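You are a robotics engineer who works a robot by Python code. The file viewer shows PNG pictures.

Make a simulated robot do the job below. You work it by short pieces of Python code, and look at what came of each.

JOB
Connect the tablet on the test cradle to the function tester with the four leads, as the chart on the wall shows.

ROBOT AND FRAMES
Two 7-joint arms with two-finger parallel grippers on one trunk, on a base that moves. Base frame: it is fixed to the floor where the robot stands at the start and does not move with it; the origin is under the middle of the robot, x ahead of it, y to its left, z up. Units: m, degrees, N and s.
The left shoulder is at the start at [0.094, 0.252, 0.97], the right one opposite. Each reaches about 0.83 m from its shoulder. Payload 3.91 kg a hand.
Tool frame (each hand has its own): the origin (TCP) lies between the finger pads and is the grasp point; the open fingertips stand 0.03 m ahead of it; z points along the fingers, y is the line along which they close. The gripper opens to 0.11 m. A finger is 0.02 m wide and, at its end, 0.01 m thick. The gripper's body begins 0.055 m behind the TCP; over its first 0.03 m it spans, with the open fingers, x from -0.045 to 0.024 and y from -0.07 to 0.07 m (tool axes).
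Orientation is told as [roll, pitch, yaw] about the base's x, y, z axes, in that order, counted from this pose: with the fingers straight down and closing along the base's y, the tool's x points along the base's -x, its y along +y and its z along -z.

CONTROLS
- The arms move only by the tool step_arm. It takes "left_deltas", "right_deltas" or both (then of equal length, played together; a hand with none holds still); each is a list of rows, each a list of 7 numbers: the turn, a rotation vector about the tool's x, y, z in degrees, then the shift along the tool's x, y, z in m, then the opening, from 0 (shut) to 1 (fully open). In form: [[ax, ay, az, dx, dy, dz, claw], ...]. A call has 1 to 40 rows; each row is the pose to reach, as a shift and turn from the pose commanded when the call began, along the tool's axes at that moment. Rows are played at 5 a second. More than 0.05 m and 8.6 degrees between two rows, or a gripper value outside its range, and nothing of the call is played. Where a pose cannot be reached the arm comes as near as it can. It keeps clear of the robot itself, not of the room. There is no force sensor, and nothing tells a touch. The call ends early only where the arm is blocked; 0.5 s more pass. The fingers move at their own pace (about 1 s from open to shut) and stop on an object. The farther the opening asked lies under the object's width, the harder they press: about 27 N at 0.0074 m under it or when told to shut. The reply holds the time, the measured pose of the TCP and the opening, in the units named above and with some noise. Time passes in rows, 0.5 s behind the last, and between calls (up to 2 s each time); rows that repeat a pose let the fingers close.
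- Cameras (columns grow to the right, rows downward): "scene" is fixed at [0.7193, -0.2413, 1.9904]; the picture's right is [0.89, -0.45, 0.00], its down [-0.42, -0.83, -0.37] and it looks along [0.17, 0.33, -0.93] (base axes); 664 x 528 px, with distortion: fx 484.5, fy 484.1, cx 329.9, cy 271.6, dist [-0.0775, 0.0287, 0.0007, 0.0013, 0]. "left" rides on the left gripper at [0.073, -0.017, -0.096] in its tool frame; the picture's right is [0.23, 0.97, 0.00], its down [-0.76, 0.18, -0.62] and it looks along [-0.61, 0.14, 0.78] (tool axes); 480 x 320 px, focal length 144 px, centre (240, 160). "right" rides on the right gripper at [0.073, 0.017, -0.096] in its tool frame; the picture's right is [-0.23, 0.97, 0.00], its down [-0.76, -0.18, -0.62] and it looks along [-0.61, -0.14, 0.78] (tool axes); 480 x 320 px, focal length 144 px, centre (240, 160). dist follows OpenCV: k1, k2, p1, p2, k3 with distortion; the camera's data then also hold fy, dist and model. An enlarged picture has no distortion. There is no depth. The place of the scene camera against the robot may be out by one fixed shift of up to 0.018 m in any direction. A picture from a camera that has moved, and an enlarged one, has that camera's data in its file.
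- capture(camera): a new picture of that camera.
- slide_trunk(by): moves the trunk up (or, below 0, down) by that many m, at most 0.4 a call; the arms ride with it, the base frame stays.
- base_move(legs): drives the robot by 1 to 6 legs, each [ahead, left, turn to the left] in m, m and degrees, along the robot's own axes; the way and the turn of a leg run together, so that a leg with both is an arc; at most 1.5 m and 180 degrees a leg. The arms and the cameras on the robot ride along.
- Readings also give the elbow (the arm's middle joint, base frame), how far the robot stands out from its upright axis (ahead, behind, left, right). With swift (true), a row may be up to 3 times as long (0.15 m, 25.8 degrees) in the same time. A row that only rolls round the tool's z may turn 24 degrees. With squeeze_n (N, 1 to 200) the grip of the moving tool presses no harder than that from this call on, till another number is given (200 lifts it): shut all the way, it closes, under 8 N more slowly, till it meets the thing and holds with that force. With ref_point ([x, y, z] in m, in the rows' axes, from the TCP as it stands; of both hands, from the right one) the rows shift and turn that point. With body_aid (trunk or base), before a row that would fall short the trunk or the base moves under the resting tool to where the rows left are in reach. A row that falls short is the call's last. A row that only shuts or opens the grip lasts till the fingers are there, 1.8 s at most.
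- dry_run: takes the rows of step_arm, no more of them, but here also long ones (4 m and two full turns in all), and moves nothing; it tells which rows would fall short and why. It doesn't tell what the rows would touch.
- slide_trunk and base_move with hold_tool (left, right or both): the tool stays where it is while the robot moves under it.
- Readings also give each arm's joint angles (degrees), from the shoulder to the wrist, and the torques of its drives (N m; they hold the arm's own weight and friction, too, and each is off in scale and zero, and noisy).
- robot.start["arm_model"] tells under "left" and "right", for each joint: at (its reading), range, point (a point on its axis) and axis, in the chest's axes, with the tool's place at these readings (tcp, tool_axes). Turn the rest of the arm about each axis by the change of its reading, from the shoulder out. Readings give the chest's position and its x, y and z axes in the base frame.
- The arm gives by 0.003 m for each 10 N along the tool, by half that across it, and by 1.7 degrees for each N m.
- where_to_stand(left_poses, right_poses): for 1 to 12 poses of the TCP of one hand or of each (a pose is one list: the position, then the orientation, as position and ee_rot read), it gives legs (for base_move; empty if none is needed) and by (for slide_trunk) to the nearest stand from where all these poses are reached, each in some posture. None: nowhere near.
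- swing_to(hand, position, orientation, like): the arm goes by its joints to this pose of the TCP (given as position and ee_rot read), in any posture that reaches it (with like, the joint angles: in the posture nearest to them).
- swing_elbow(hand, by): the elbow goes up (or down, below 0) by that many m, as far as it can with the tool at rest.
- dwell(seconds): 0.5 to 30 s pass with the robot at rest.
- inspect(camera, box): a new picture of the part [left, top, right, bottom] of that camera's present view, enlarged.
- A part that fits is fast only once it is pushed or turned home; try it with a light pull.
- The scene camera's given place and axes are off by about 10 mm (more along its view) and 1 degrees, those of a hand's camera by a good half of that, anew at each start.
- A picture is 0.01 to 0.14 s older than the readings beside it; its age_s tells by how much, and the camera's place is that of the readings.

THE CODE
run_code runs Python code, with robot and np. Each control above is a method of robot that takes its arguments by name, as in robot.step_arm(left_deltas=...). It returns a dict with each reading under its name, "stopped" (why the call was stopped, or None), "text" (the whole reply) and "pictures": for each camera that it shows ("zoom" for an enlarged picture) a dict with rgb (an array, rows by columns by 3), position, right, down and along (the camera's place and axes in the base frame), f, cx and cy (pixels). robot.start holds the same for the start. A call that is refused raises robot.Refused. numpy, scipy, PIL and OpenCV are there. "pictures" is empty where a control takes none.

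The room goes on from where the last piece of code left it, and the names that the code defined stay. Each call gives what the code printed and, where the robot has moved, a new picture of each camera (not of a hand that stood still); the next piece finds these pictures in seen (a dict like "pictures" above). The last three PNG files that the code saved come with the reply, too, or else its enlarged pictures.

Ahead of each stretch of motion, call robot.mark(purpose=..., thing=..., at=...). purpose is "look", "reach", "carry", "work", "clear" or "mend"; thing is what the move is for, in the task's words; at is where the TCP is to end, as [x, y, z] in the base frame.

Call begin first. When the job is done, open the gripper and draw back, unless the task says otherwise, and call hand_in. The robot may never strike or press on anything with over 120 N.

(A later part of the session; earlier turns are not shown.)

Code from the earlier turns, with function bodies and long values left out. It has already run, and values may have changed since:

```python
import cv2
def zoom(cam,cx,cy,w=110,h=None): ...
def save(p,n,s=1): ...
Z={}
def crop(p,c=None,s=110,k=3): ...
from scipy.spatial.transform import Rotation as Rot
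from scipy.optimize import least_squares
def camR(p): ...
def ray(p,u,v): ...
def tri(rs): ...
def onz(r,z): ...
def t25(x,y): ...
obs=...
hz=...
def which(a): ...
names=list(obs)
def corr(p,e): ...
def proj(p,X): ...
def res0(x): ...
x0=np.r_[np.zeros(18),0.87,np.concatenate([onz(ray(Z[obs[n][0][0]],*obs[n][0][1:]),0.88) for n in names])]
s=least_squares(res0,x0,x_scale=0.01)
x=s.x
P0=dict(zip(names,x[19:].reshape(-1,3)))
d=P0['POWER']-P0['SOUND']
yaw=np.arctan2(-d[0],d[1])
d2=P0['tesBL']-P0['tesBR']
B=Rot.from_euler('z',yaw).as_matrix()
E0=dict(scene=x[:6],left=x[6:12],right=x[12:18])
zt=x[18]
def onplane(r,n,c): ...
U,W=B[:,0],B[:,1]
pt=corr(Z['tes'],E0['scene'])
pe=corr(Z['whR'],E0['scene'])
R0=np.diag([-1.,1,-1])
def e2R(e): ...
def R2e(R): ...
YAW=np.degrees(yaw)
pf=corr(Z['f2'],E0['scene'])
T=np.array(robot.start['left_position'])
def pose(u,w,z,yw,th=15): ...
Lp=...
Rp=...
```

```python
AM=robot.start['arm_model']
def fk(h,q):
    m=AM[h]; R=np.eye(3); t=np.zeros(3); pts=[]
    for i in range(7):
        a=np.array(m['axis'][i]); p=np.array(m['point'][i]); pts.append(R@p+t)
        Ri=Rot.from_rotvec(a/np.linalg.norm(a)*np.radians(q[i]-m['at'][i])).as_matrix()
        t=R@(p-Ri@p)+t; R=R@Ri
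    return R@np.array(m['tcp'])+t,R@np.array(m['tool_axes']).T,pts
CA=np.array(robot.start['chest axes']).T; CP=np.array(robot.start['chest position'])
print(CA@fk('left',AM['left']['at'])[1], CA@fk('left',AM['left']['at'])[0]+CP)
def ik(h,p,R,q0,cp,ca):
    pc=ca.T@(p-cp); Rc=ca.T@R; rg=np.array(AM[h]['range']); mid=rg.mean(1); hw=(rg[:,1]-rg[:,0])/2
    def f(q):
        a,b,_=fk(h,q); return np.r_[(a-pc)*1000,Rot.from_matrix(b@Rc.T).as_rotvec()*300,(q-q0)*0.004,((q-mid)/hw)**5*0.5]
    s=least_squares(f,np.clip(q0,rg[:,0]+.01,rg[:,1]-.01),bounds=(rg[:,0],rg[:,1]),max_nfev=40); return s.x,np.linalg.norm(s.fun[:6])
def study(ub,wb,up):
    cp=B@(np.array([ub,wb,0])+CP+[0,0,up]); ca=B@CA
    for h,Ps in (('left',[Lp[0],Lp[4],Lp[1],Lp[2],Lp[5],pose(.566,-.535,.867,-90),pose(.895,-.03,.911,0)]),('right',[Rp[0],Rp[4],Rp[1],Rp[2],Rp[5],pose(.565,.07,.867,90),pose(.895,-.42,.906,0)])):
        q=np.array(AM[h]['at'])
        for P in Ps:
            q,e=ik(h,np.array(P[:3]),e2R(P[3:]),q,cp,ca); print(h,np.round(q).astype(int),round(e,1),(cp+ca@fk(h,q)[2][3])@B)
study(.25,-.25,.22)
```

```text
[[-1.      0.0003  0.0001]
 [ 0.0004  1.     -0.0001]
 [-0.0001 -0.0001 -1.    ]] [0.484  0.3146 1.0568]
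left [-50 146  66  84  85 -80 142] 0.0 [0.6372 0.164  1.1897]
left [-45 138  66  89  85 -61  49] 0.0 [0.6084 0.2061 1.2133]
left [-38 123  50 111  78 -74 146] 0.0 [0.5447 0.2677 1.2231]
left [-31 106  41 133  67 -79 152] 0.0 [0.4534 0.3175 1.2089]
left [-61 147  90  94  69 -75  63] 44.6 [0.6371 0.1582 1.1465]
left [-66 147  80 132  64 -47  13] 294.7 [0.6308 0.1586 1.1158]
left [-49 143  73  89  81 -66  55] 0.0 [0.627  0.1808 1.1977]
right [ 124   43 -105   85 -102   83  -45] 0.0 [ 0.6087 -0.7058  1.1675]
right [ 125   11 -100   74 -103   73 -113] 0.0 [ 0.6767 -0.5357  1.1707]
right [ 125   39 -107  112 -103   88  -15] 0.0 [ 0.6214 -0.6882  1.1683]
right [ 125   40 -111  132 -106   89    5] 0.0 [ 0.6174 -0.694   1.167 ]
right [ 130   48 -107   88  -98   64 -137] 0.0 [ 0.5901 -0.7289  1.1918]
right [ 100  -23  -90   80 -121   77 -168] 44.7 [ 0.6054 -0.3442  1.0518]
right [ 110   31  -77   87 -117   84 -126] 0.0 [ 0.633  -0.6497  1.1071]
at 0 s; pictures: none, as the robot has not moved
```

```python
seq={'redL':pose(.846,.023,.867,90),'POWER':pose(.895,.023,.911,0),'redR':pose(.843,-.583,.867,-90),'5V':pose(.895,-.279,.906,0),
'blueL':pose(.735,.13,.867,90),'VIDEO':pose(.895,-.086,.911,0),'blueR':pose(.729,-.47,.867,-90),'TV':pose(.895,-.468,.906,0),
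'yelL':pose(.62,.15,.867,90),'SOUND':pose(.895,-.14,.911,0),'yelR':pose(.62,-.455,.867,-90),'LINE':pose(.895,-.563,.906,0),
'whL':pose(.565,.07,.867,90),'D2':pose(.895,-.42,.906,0),'whR':pose(.566,-.535,.867,-90),'DATA':pose(.895,-.03,.911,0)}
def study(ub,wb,up,hd=0):
    Bh=B@Rot.from_euler('z',hd,degrees=True).as_matrix()
    cp=B@np.array([ub,wb,0])+Bh@(CP+[0,0,up]); ca=Bh@CA; h='right'
    q=np.array([125,30,-100,90,-100,80,-110.]); print('---',ub,wb,up,hd)
    for n,P in seq.items():
        q,e=ik(h,np.array(P[:3]),e2R(P[3:]),q,cp,ca); pts=fk(h,q)[2]; print(n,np.round(q).astype(int),round(e,1),(cp+ca@pts[3])@B,round(np.linalg.norm(pts[5]-pts[1]),3))
study(.26,0.0,.22)
study(.22,-0.05,.22,15)
print(robot.where_to_stand(right_poses=[seq[k] for k in ['redL','POWER','redR','blueL','yelL','yelR','LINE','whL','whR','DATA']]))
```

```text
--- 0.26 0.0 0.22 0
redL [ 145    3 -136   95  -90   28 -172] 84.5 [ 0.6797 -0.2504  1.2677] 0.477
POWER [ 139   -2 -123   69  -80   58 -110] 0.0 [ 0.6826 -0.2139  1.2419] 0.561
redR [ 126   59 -110   65  -97   73  -80] 0.0 [ 0.5504 -0.5224  1.1745] 0.572
5V [ 135   44 -114   91  -97   61 -130] 0.0 [ 0.6118 -0.4643  1.2123] 0.49
blueL [ 133   -3 -116   91  -90   48 -172] 28.7 [ 0.6852 -0.2064  1.2104] 0.49
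VIDEO [ 135   18 -113   84  -95   64 -112] 0.0 [ 0.6783 -0.3304  1.2191] 0.516
blueR [ 128   73 -111  109 -109   80  -50] 0.0 [ 0.4792 -0.5619  1.1809] 0.423
TV [ 129   60 -106   78  -91   62 -161] 0.0 [ 0.5446 -0.5269  1.1876] 0.535
yelL [ 120   -4 -103  102 -105   65 -161] 0.0 [ 0.6816 -0.2017  1.1406] 0.45
SOUND [ 125   29  -98   88 -106   74 -117] 0.0 [ 0.6601 -0.3865  1.1703] 0.502
yelR [ 111   88  -97  130 -117   84  -43] 0.0 [ 0.393  -0.5835  1.1746] 0.324
LINE [ 126   64 -101   69  -90   62 -172] 20.6 [ 0.5274 -0.5378  1.178 ] 0.562
whL [ 104   10  -94  123 -120   83 -157] 0.0 [ 0.659  -0.2793  1.0537] 0.357
D2 [ 112   59  -80   84 -104   72 -154] 0.0 [ 0.5482 -0.5203  1.142 ] 0.518
whR [ 102  104  -92  129 -117   73  -57] 0.0 [ 0.3079 -0.5821  1.2106] 0.33
DATA [ 120   13  -92   77 -110   79 -113] 0.0 [ 0.6836 -0.2952  1.1479] 0.537
--- 0.22 -0.05 0.22 15
redL [ 144   18 -136   96  -90   32 -172] 73.2 [ 0.7036 -0.2658  1.2588] 0.475
POWER [ 139   12 -123   73  -85   60 -105] 0.0 [ 0.7048 -0.2285  1.239 ] 0.551
redR [ 125   78 -107   75 -100   74  -74] 0.0 [ 0.5521 -0.553   1.1761] 0.545
5V [ 128   62 -103   97 -104   68 -126] 0.0 [ 0.6257 -0.4917  1.1832] 0.468
blueL [ 132   10 -115   90  -90   50 -172] 18.1 [ 0.7057 -0.2108  1.2013] 0.494
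VIDEO [ 133   34 -110   88 -100   68 -107] 0.0 [ 0.7009 -0.3483  1.2066] 0.502
blueR [ 118   90 -102  114 -110   82  -46] 0.0 [ 0.4915 -0.5824  1.1786] 0.397
TV [ 119   79  -93   86  -97   65 -156] 0.0 [ 0.5487 -0.555   1.1745] 0.509
yelL [ 120    8 -102  102 -106   65 -157] 0.0 [ 0.6994 -0.1979  1.1387] 0.451
SOUND [ 124   44  -96   93 -107   75 -112] 0.0 [ 0.6827 -0.4017  1.1687] 0.485
yelR [ 107  103  -98  136 -117   80  -36] 0.0 [ 0.4212 -0.5998  1.2004] 0.298
LINE [ 121   82  -96   74  -90   63 -172] 5.0 [ 0.5345 -0.5631  1.1776] 0.549
whL [ 120   17 -105  123 -115   67 -144] 0.0 [ 0.7068 -0.2531  1.1391] 0.358
D2 [ 125   76  -99   91  -99   65 -147] 0.0 [ 0.5641 -0.5453  1.1792] 0.492
whR [ 110  120 -105  134 -119   71  -53] 0.0 [ 0.322  -0.5966  1.2243] 0.304
DATA [ 124   26  -96   81 -106   77 -107] 0.0 [ 0.7081 -0.3057  1.1666] 0.525
{'stopped': None, 'text': 'legs: [[0.225, 0.0, 0.0], [0.0, 0.0, 60.0]]\nby: 0.0', 'legs': [[0.225, 0.0, 0.0], [0.0, 0.0, 60.0]], 'by': 0.0, 'pictures': {}}
at 0 s; pictures: scene
```

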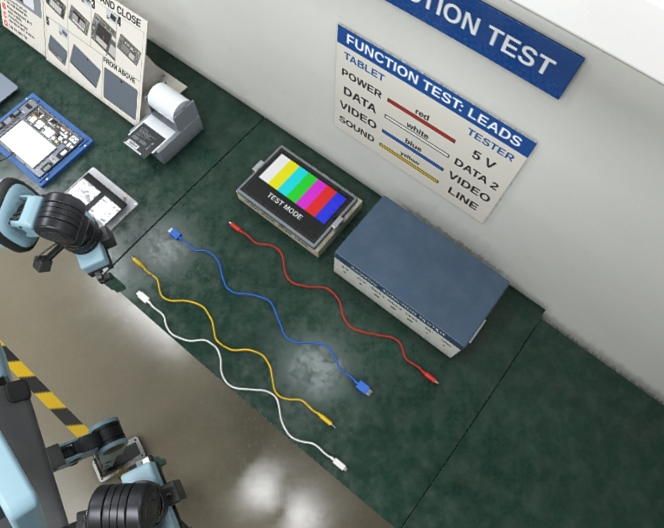

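```python
def study(ub,wb,up,hd,jobs):
    Bh=B@Rot.from_euler('z',hd,degrees=True).as_matrix()
    cp=B@np.array([ub,wb,0])+Bh@(CP+[0,0,up]); ca=Bh@CA; print('---',ub,wb,up,hd)
    for h,ns in jobs.items():
        q=np.array([120,40,-100,90,-105,80,-110.]) if h=='right' else np.array([-30,130,60,90,95,-80,50.])
        for n in ns:
            P=seq[n]; q,e=ik(h,np.array(P[:3]),e2R(P[3:]),q,cp,ca); pts=fk(h,q)[2]; print(h[0],n,np.round(q).astype(int),round(e,1),(cp+ca@pts[3])@B,round(np.linalg.norm(pts[5]-pts[1]),3))
J1={'left':['redL','POWER','blueL','VIDEO','yelL','SOUND'],'right':['redR','5V','blueR','TV','yelR','LINE','whR']}
study(.23,-.36,.22,0,J1)
study(.23,-.36,.14,0,J1)
study(.23,-.30,.2,-12,J1)
J2={'right':['DATA','whL','D2']}
study(.23,-.05,.2,0,J2)
study(.23,-.1,.2,15,J2)
```

```text
--- 0.23 -0.36 0.22 0
l redL [-43 141  53  77  92 -70 127] 0.0 [0.5967 0.0846 1.2154] 0.538
l POWER [-41 132  59  78  95 -56  29] 0.0 [0.5648 0.1224 1.2218] 0.535
l blueL [-32 116  42  99  82 -68 126] 0.0 [0.4882 0.181  1.2279] 0.463
l VIDEO [-45 140  66  83  87 -61  45] 0.0 [0.5979 0.0833 1.213 ] 0.519
l yelL [-32  91  48 120  67 -80 126] 0.0 [0.3606 0.2243 1.1813] 0.375
l SOUND [-49 145  73  83  83 -65  51] 0.0 [0.6148 0.0579 1.1974] 0.52
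r redR [ 114   28  -89   77 -110   94  -40] 0.0 [ 0.6252 -0.741   1.1204] 0.537
r 5V [ 120  -12  -92   43 -107   76 -122] 0.0 [ 0.6417 -0.5141  1.1481] 0.617
r blueR [ 126   19 -108   98  -97   87  -10] 0.0 [ 0.6478 -0.696   1.1717] 0.464
r TV [ 135   18 -117   77  -90   61 -119] 0.0 [ 0.6489 -0.687   1.2213] 0.539
r yelR [ 133   16 -116  118  -94   81   12] 0.0 [ 0.6521 -0.6774  1.2056] 0.381
r LINE [ 140   28 -125   82  -87   55 -126] 0.0 [ 0.6258 -0.7475  1.2413] 0.522
r whR [ 131   30 -119  136 -103   83   17] 0.0 [ 0.6255 -0.7575  1.1953] 0.298
--- 0.23 -0.36 0.14 0
l redL [-35 138  55  80  95 -78 125] 0.0 [0.5823 0.0956 1.1722] 0.528
l POWER [-35 130  64  80  96 -66  28] 0.0 [0.5529 0.1292 1.1677] 0.531
l blueL [-23 113  47 102  85 -80 122] 0.0 [0.4633 0.1912 1.1643] 0.45
l VIDEO [-41 138  74  84  89 -71  43] 0.0 [0.5889 0.0916 1.1555] 0.515
l yelL [-31  88  62 123  73 -94 121] 0.0 [0.342  0.2257 1.1013] 0.359
l SOUND [-44 144  78  84  87 -74  49] 0.0 [0.6088 0.0639 1.148 ] 0.515
r redR [ 132   28 -104   81  -93   91  -38] 0.0 [ 0.6308 -0.7446  1.1293] 0.526
r 5V [ 130  -11  -95   46  -96   80 -122] 0.0 [ 0.6456 -0.5194  1.1238] 0.613
r blueR [ 137   20 -107  102  -86   89  -10] 0.0 [ 0.6439 -0.7001  1.1546] 0.451
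r TV [ 138   21 -106   78  -90   72 -121] 0.0 [ 0.6424 -0.7014  1.1619] 0.534
r yelR [ 140   19 -108  122  -84   87   10] 0.0 [ 0.6434 -0.6919  1.1705] 0.366
r LINE [ 145   31 -117   84  -85   65 -129] 0.0 [ 0.6135 -0.7616  1.1864] 0.516
r whR [ 141   33 -111  140  -89   87   14] 0.0 [ 0.6134 -0.7698  1.1681] 0.277
--- 0.23 -0.3 0.2 -12
l redL [-31 127  41  94  91 -70 139] 0.0 [0.6334 0.1303 1.2294] 0.482
l POWER [-25 117  44  95  90 -57  42] 0.0 [0.5923 0.1738 1.2288] 0.476
l blueL [-19  95  38 114  73 -82 133] 0.0 [0.4936 0.2393 1.1746] 0.4
l VIDEO [-33 128  55  98  86 -60  58] 0.0 [0.6389 0.1238 1.2267] 0.466
l yelL [-34  70  56 133  62 -92 129] 0.0 [0.3631 0.2579 1.1254] 0.311
l SOUND [-41 133  65  97  82 -66  64] 0.0 [0.6605 0.0968 1.2066] 0.471
r redR [ 123   13 -101   61 -100   87  -52] 0.0 [ 0.5831 -0.6803  1.1405] 0.582
r 5V [ 121  -23  -90   32 -106   75 -135] 6.7 [ 0.5896 -0.4727  1.1373] 0.632
r blueR [ 138    7 -120   91  -85   76  -22] 0.0 [ 0.59   -0.6519  1.2155] 0.492
r TV [ 135    5 -116   62  -81   61 -135] 0.0 [ 0.5954 -0.6369  1.2018] 0.579
r yelR [ 138   11 -117  114  -91   78   -1] 0.0 [ 0.5839 -0.6712  1.2172] 0.399
r LINE [ 137   15 -119   65  -79   58 -144] 0.0 [ 0.576  -0.6957  1.2079] 0.571
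r whR [ 137   27 -119  131  -99   81    1] 0.0 [ 0.5419 -0.757   1.2083] 0.322
--- 0.23 -0.05 0.2 0
r DATA [ 125    1  -95   60 -103   77 -118] 0.0 [ 0.6576 -0.2779  1.1512] 0.584
r whL [ 128   -1 -107  112 -103   60 -153] 0.0 [ 0.6571 -0.2667  1.1666] 0.407
r D2 [ 134   50 -109   80  -91   63 -149] 0.0 [ 0.5618 -0.5369  1.185 ] 0.53
--- 0.23 -0.1 0.2 15
r DATA [ 126   19  -96   77 -104   79 -105] 0.0 [ 0.7207 -0.3126  1.1575] 0.539
r whL [ 126    8 -105  116 -108   65 -142] 0.0 [ 0.7126 -0.2468  1.1511] 0.389
r D2 [ 129   74 -101   98 -101   69 -138] 0.0 [ 0.585  -0.5878  1.1667] 0.466
at 0 s; pictures: none, as the robot has not moved
```

```python
def leg_to(cur,u,w,hd):
    x,y,h=cur; tgt=B@np.array([u,w,0]); th=np.radians(YAW+hd-h)
    d=Rot.from_euler('z',-h,degrees=True).apply(tgt-[x,y,0])[:2]
    V=np.eye(2) if abs(th)<1e-6 else np.array([[np.sin(th),-(1-np.cos(th))],[1-np.cos(th),np.sin(th)]])/th
    a=np.linalg.solve(V,d); return [float(a[0]),float(a[1]),float(np.degrees(th))]
robot.mark(purpose='reach',thing='red lead, tablet end',at=[float(v) for v in seq['redL'][:3]])
r=robot.slide_trunk(by=0.2,hold_tool='both'); print(r['text'])
if not r['stopped']:
    leg=leg_to([0,0,0],.26,-.34,-3); print(leg)
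    r=robot.base_move(legs=[leg]); print(r['text'])
LAST=r
```

```text
time: 3.6
left_position: [0.4849, 0.3146, 1.0564]
left_ee_rot: [0.1, 0.1, 0.1]
left_finger_gap: 0.1099
left_joint angles: [-16.4, 135.5, 34.9, 104.6, 120.2, -69.3, 37.6]
left_joint torques: [15.68, 4.67, 6.52, -4.08, 0.09, -0.16, -0.08]
left_elbow: [0.2378, 0.4724, 1.3423]
right_position: [0.4535, -0.1725, 1.1129]
right_ee_rot: [-0.1, 0.1, -0.1]
right_finger_gap: 0.11
right_joint angles: [139.2, 40.0, -98.1, 107.6, -69.1, 92.3, -113.4]
right_joint torques: [16.54, -1.72, 7.7, -2.48, 0.04, 0.17, -0.08]
right_elbow: [0.3068, -0.4447, 1.2786]
trunk travel left (down, up): [-0.428, 0.086]
robot x, y, heading: [0.0013, 0.0013, 0.1]
stands out: [0.536, 0.28, 0.554, 0.511]
chest position: [0.0389, -0.0002, 1.1736]
chest axes: [[0.9148, 0.0, -0.404], [0.0, 1.0, 0.0], [0.404, 0.0, 0.9148]]
[0.3333450526258347, -0.2721967806983094, 20.72177322568467]
time: 6.7
left_position: [0.7236, 0.259, 1.0578]
left_ee_rot: [-0.1, 0.1, 20.2]
left_finger_gap: 0.1099
left_joint angles: [-16.3, 135.5, 35.0, 104.6, 120.3, -69.4, 37.6]
left_joint torques: [15.36, 4.96, 6.5, -3.9, -0.02, 0.02, -0.03]
left_elbow: [0.4361, 0.3219, 1.3394]
right_position: [0.8631, -0.2093, 1.1145]
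right_ee_rot: [0.1, -0.1, 20.2]
right_finger_gap: 0.11
right_joint angles: [139.3, 40.0, -98.0, 107.7, -69.0, 92.3, -113.3]
right_joint torques: [16.31, -1.88, 7.68, -2.38, -0.16, 0.03, -0.01]
right_elbow: [0.8201, -0.5149, 1.2794]
trunk travel left (down, up): [-0.427, 0.087]
robot x, y, heading: [0.3786, -0.2056, 20.3]
stands out: [0.534, 0.28, 0.555, 0.509]
chest position: [0.4146, -0.19, 1.1747]
chest axes: [[0.8588, 0.3164, -0.4028], [-0.346, 0.9382, -0.0007], [0.3777, 0.1399, 0.9153]]
at 7 s; pictures: scene, right, left
```

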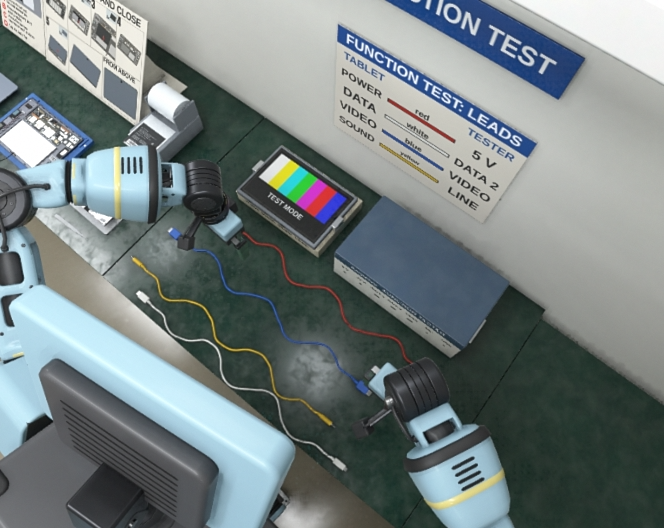

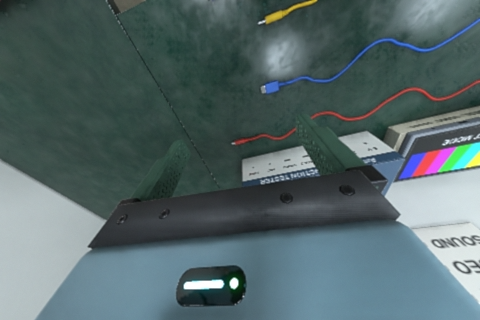

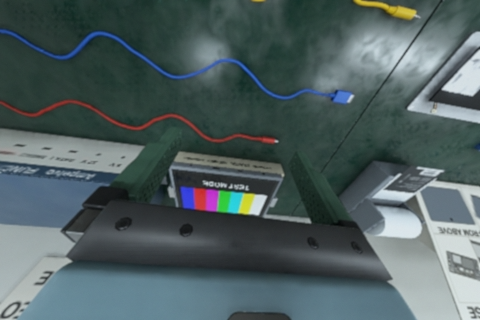

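```python
for i in range(4):
    r=robot.capture(camera='left'); p=r['pictures']['left']; print(r['text'][:200],p['position'],p['along'],p['age_s'])
print(r.keys())
print({a:b for a,b in seen['left'].items() if a!='rgb'})
Z['L4']=zoom('left',228,180,125); save(Z['L4'],'a.png',2.5)
Z['R3']=zoom('right',295,160,125); save(Z['R3'],'b.png',2.5)
Z['R4']=zoom('right',425,145,110); save(Z['R4'],'c.png',2.5)
```

```text
taken [0.6606 0.218  1.1522] [ 0.5219  0.3413 -0.7818] 0.038
taken [0.6606 0.218  1.1522] [ 0.5219  0.3413 -0.7818] 0.038
taken [0.6606 0.218  1.1522] [ 0.5219  0.3413 -0.7818] 0.038
taken [0.6606 0.218  1.1522] [ 0.5219  0.3413 -0.7818] 0.038
dict_keys(['stopped', 'text', 'taken', 'pictures'])
{'position': array([0.6606, 0.218 , 1.1522]), 'right': array([-0.5496,  0.8354, -0.0021]), 'down': array([0.6524, 0.4307, 0.6236]), 'along': array([ 0.5219,  0.3413, -0.7818]), 'f': 143.8, 'cx': 240.0, 'cy': 160.0, 'age_s': 0.038}
at 7 s; pictures: a.png, b.png, c.png
```

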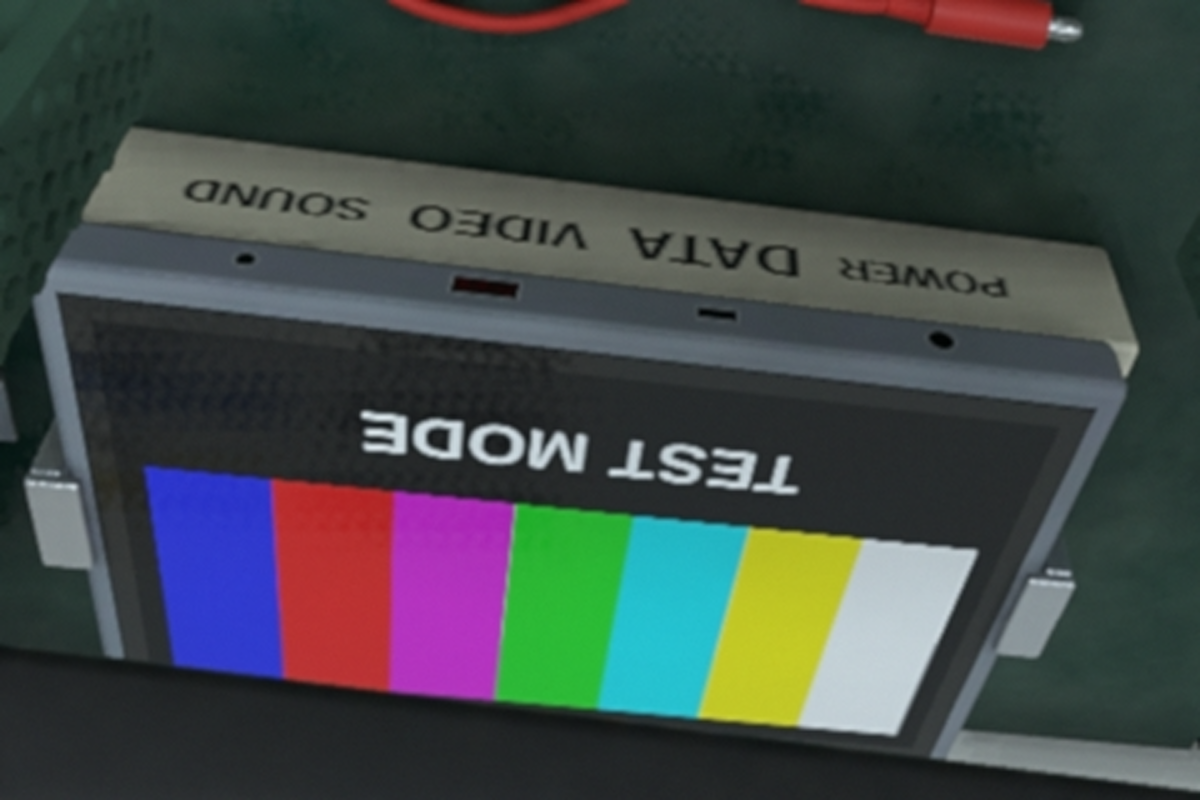

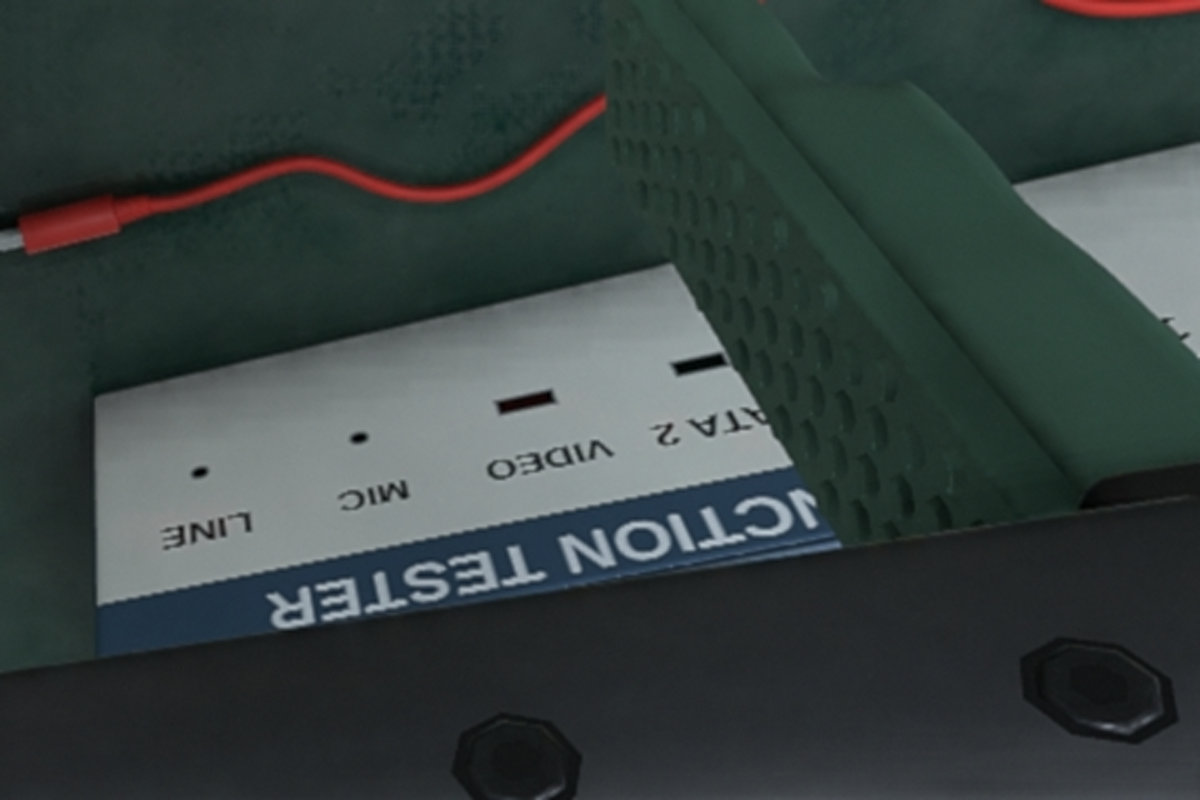

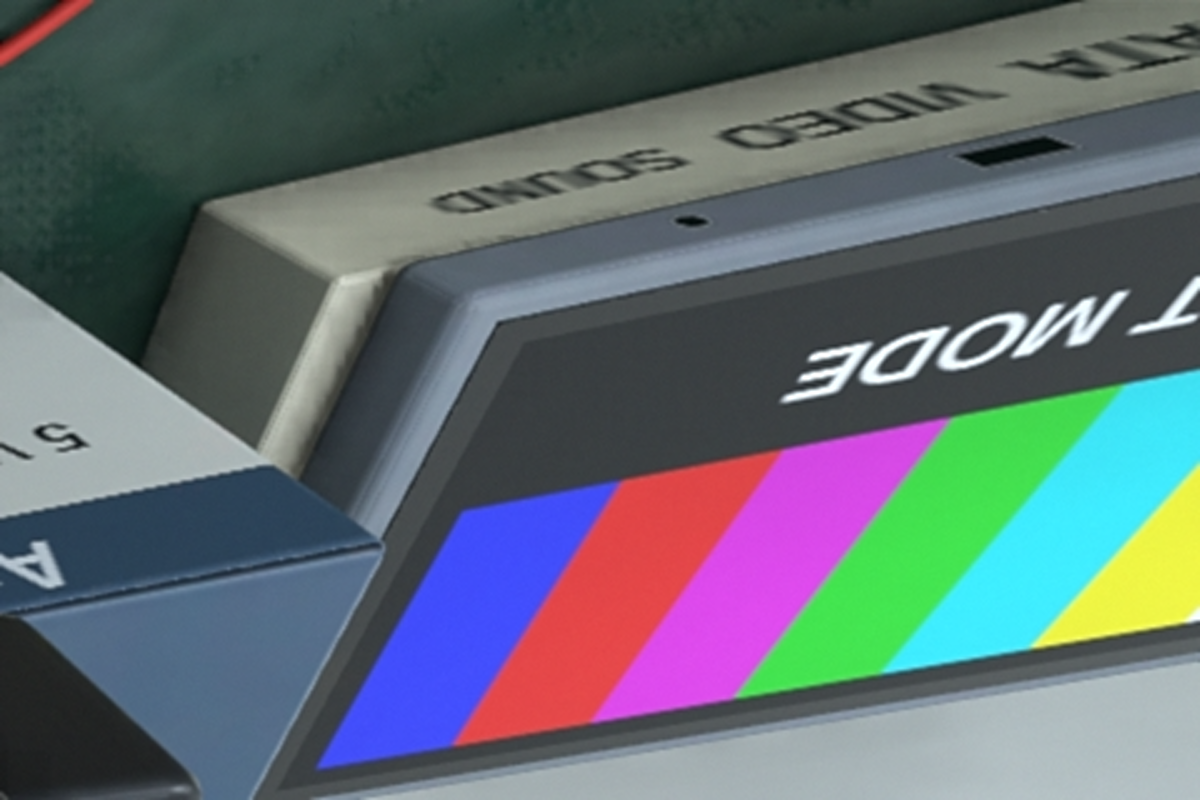

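```python
import time
def mosaic(cam,box=(0,0,480,240),k=4):
    tw,th=480/k,320/k; F=143.8*k
    Wd,Hd=int((box[2]-box[0])*k),int((box[3]-box[1])*k); cx,cy=(240-box[0])*k,(160-box[1])*k
    acc=np.zeros((Hd,Wd,3),np.float32); wt=np.zeros((Hd,Wd),np.float32)
    nx=max(1,int(np.ceil((box[2]-box[0]-6)/(tw-6)))); ny=max(1,int(np.ceil((box[3]-box[1]-5)/(th-5))))
    for x in np.linspace(box[0],box[2]-tw,nx):
        for y in np.linspace(box[1],box[3]-th,ny):
            p=robot.inspect(camera=cam,box=[float(x),float(y),float(x+tw),float(y+th)])['pictures']['zoom']
            s=F/p['f']; M=np.array([[s,0,cx-s*p['cx']+.5*s-.5],[0,s,cy-s*p['cy']+.5*s-.5]])
            h,w=p['rgb'].shape[:2]; m=np.outer(np.minimum(np.arange(h),np.arange(h)[::-1]).clip(0,16)+.01,np.minimum(np.arange(w),np.arange(w)[::-1]).clip(0,16)+.01).astype(np.float32)
            mw=cv2.warpAffine(m,M,(Wd,Hd)); acc+=cv2.warpAffine(p['rgb'],M,(Wd,Hd),flags=cv2.INTER_CUBIC,borderMode=cv2.BORDER_REPLICATE)*mw[...,None]; wt+=mw
    q={a:p[a] for a in ('position','right','down','along')}; q.update(f=F,cx=cx,cy=cy,rgb=(acc/np.maximum(wt,1e-6)[...,None]).clip(0,255).astype(np.uint8),cam=cam); return q
t=time.time(); V={}
V['l1']=mosaic('left'); V['r1']=mosaic('right'); print(time.time()-t)
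save(V['l1'],'a.png',.8); save(V['r1'],'b.png',.8)
for n,(x,y) in {'s_tab':(280,222),'s_scr':(300,190),'s_t1':(370,285),'s_t2':(420,322)}.items():
    V[n]=zoom('scene',x,y,110); V[n]['cam']='scene'
for n,c in {'R1':'right','L2':'left','L1':'left','R2':'right','L3':'left'}.items(): V[n]=Z[n]; V[n]['cam']=c
for n in ['redL','blueL','yelL','whL','redR','blueR','yelR','whR']: V[n]=Z[n]; V[n]['cam']='scene'
```

```text
37.84013319015503
at 7 s; pictures: a.png, b.png
```

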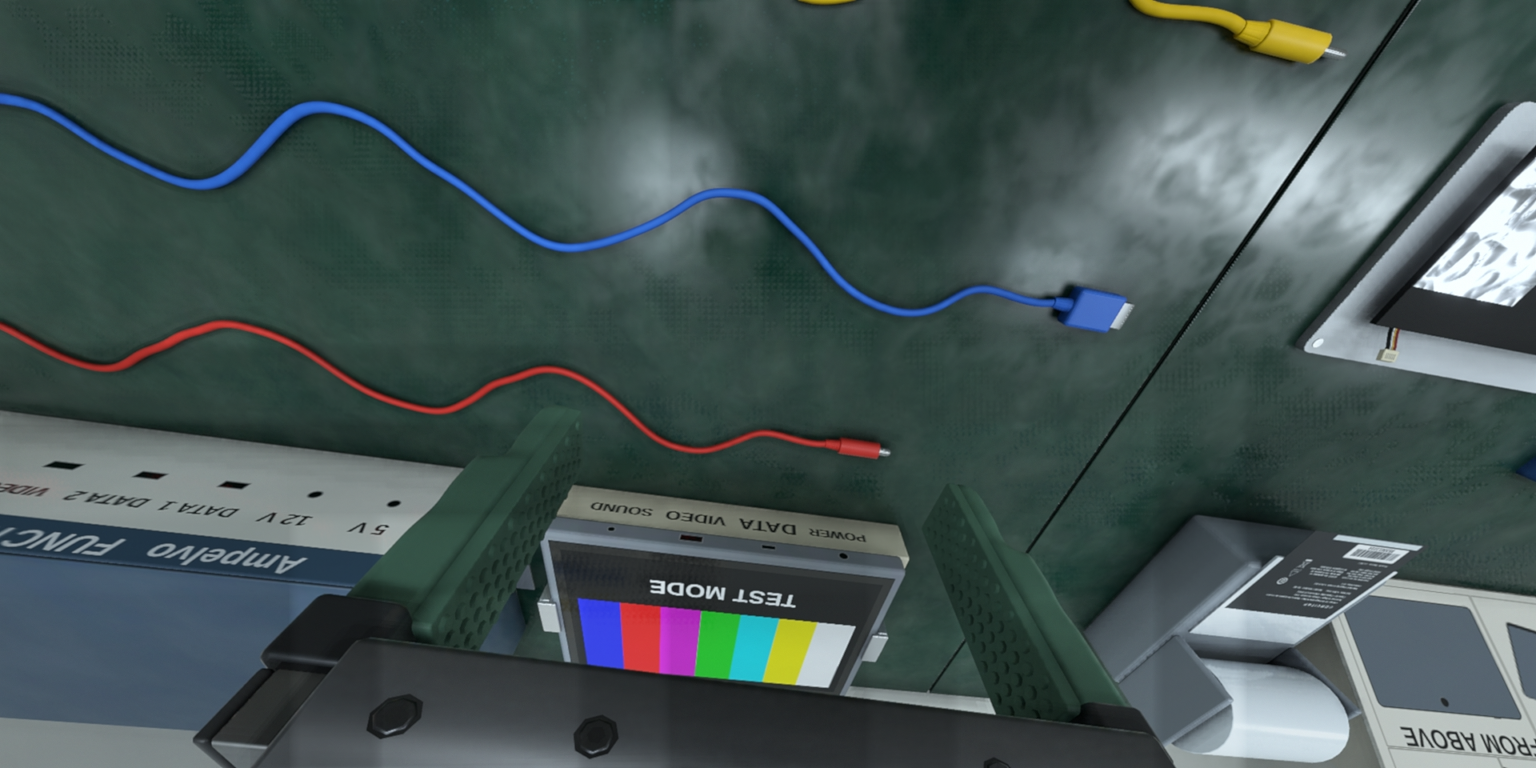

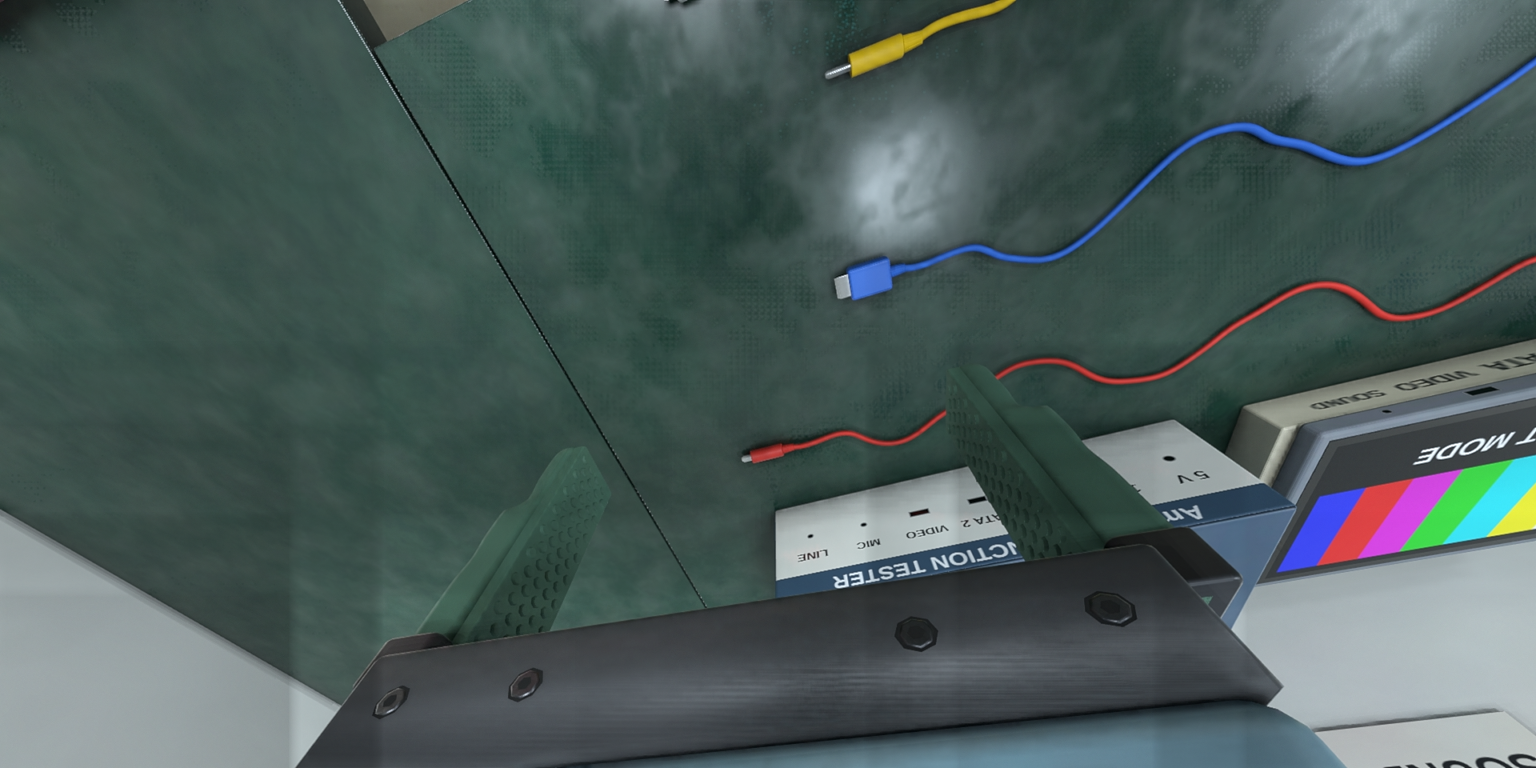

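```python
E={k:v.copy() for k,v in E0.items()}
DS={}   # per-station pose tweak
def stn(p): return (p['cam'],)+tuple(np.round(p['position'],4))+tuple(np.round(p['along'],4))
def orth(R):
    u,_,vt=np.linalg.svd(R); return u@vt
def cpose(p,e=None,d=None):
    e=E[p['cam']] if e is None else e
    d=DS.get(stn(p),np.zeros(6)) if d is None else d
    if 'Rb' not in p: p['Rb']=B.T@orth(camR(p)); p['tb']=B.T@np.array(p['position'])
    ee=e+d; return p['Rb']@Rot.from_rotvec(ee[3:]).as_matrix(),p['tb']+p['Rb']@ee[:3]
def pj(p,X,Rt=None):
    R,t=Rt or cpose(p); c=(np.asarray(X,float)-t)@R
    return np.stack([p['cx']+p['f']*c[...,0]/c[...,2],p['cy']+p['f']*c[...,1]/c[...,2]],-1)
def rayb(p,u,v):
    R,t=cpose(p); d=R@np.array([(u-p['cx'])/p['f'],(v-p['cy'])/p['f'],1.]); return t,d/np.linalg.norm(d)
AX={'face':(np.array([0,-1.,0]),np.array([0,0,-1.])),'top':(np.array([0,-1.,0]),np.array([-1.,0,0]))}
def rect(p,X,kind,hw,hh,res,ax=None,valid=False):
    a,b=ax or AX[kind]; xs=np.arange(-round(hw/res),round(hw/res)+1)*res; ys=np.arange(-round(hh/res),round(hh/res)+1)*res
    G=np.asarray(X)+xs[None,:,None]*a+ys[:,None,None]*b; Rt=cpose(p); uv=(pj(p,G,Rt)-.5).astype(np.float32)
    im=cv2.remap(p['rgb'],uv[...,0],uv[...,1],cv2.INTER_CUBIC)
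    if valid:
        H,W=p['rgb'].shape[:2]; ok=(uv[...,0]>1)&(uv[...,0]<W-2)&(uv[...,1]>1)&(uv[...,1]<H-2)&(((G-Rt[1])@Rt[0][:,2])>0.01); return im,ok
    return im
save(np.vstack([rect(V[n],[.91,-.058,.895],'face',.14,.035,.0002) for n in ['l1','s_tab','R1','r1']]),'a.png')
save(np.vstack([rect(V[n],[.9108,-.42,.92],'face',.19,.045,.00027) for n in ['l1','r1','s_t1','s_t2']]),'b.png')
save(np.vstack([rect(V[n],[.96,-.058,.92],'top',.14,.05,.0003) for n in ['l1','s_tab','R1','r1']]),'c.png')
```

```text
at 7 s; pictures: a.png, b.png, c.png
```

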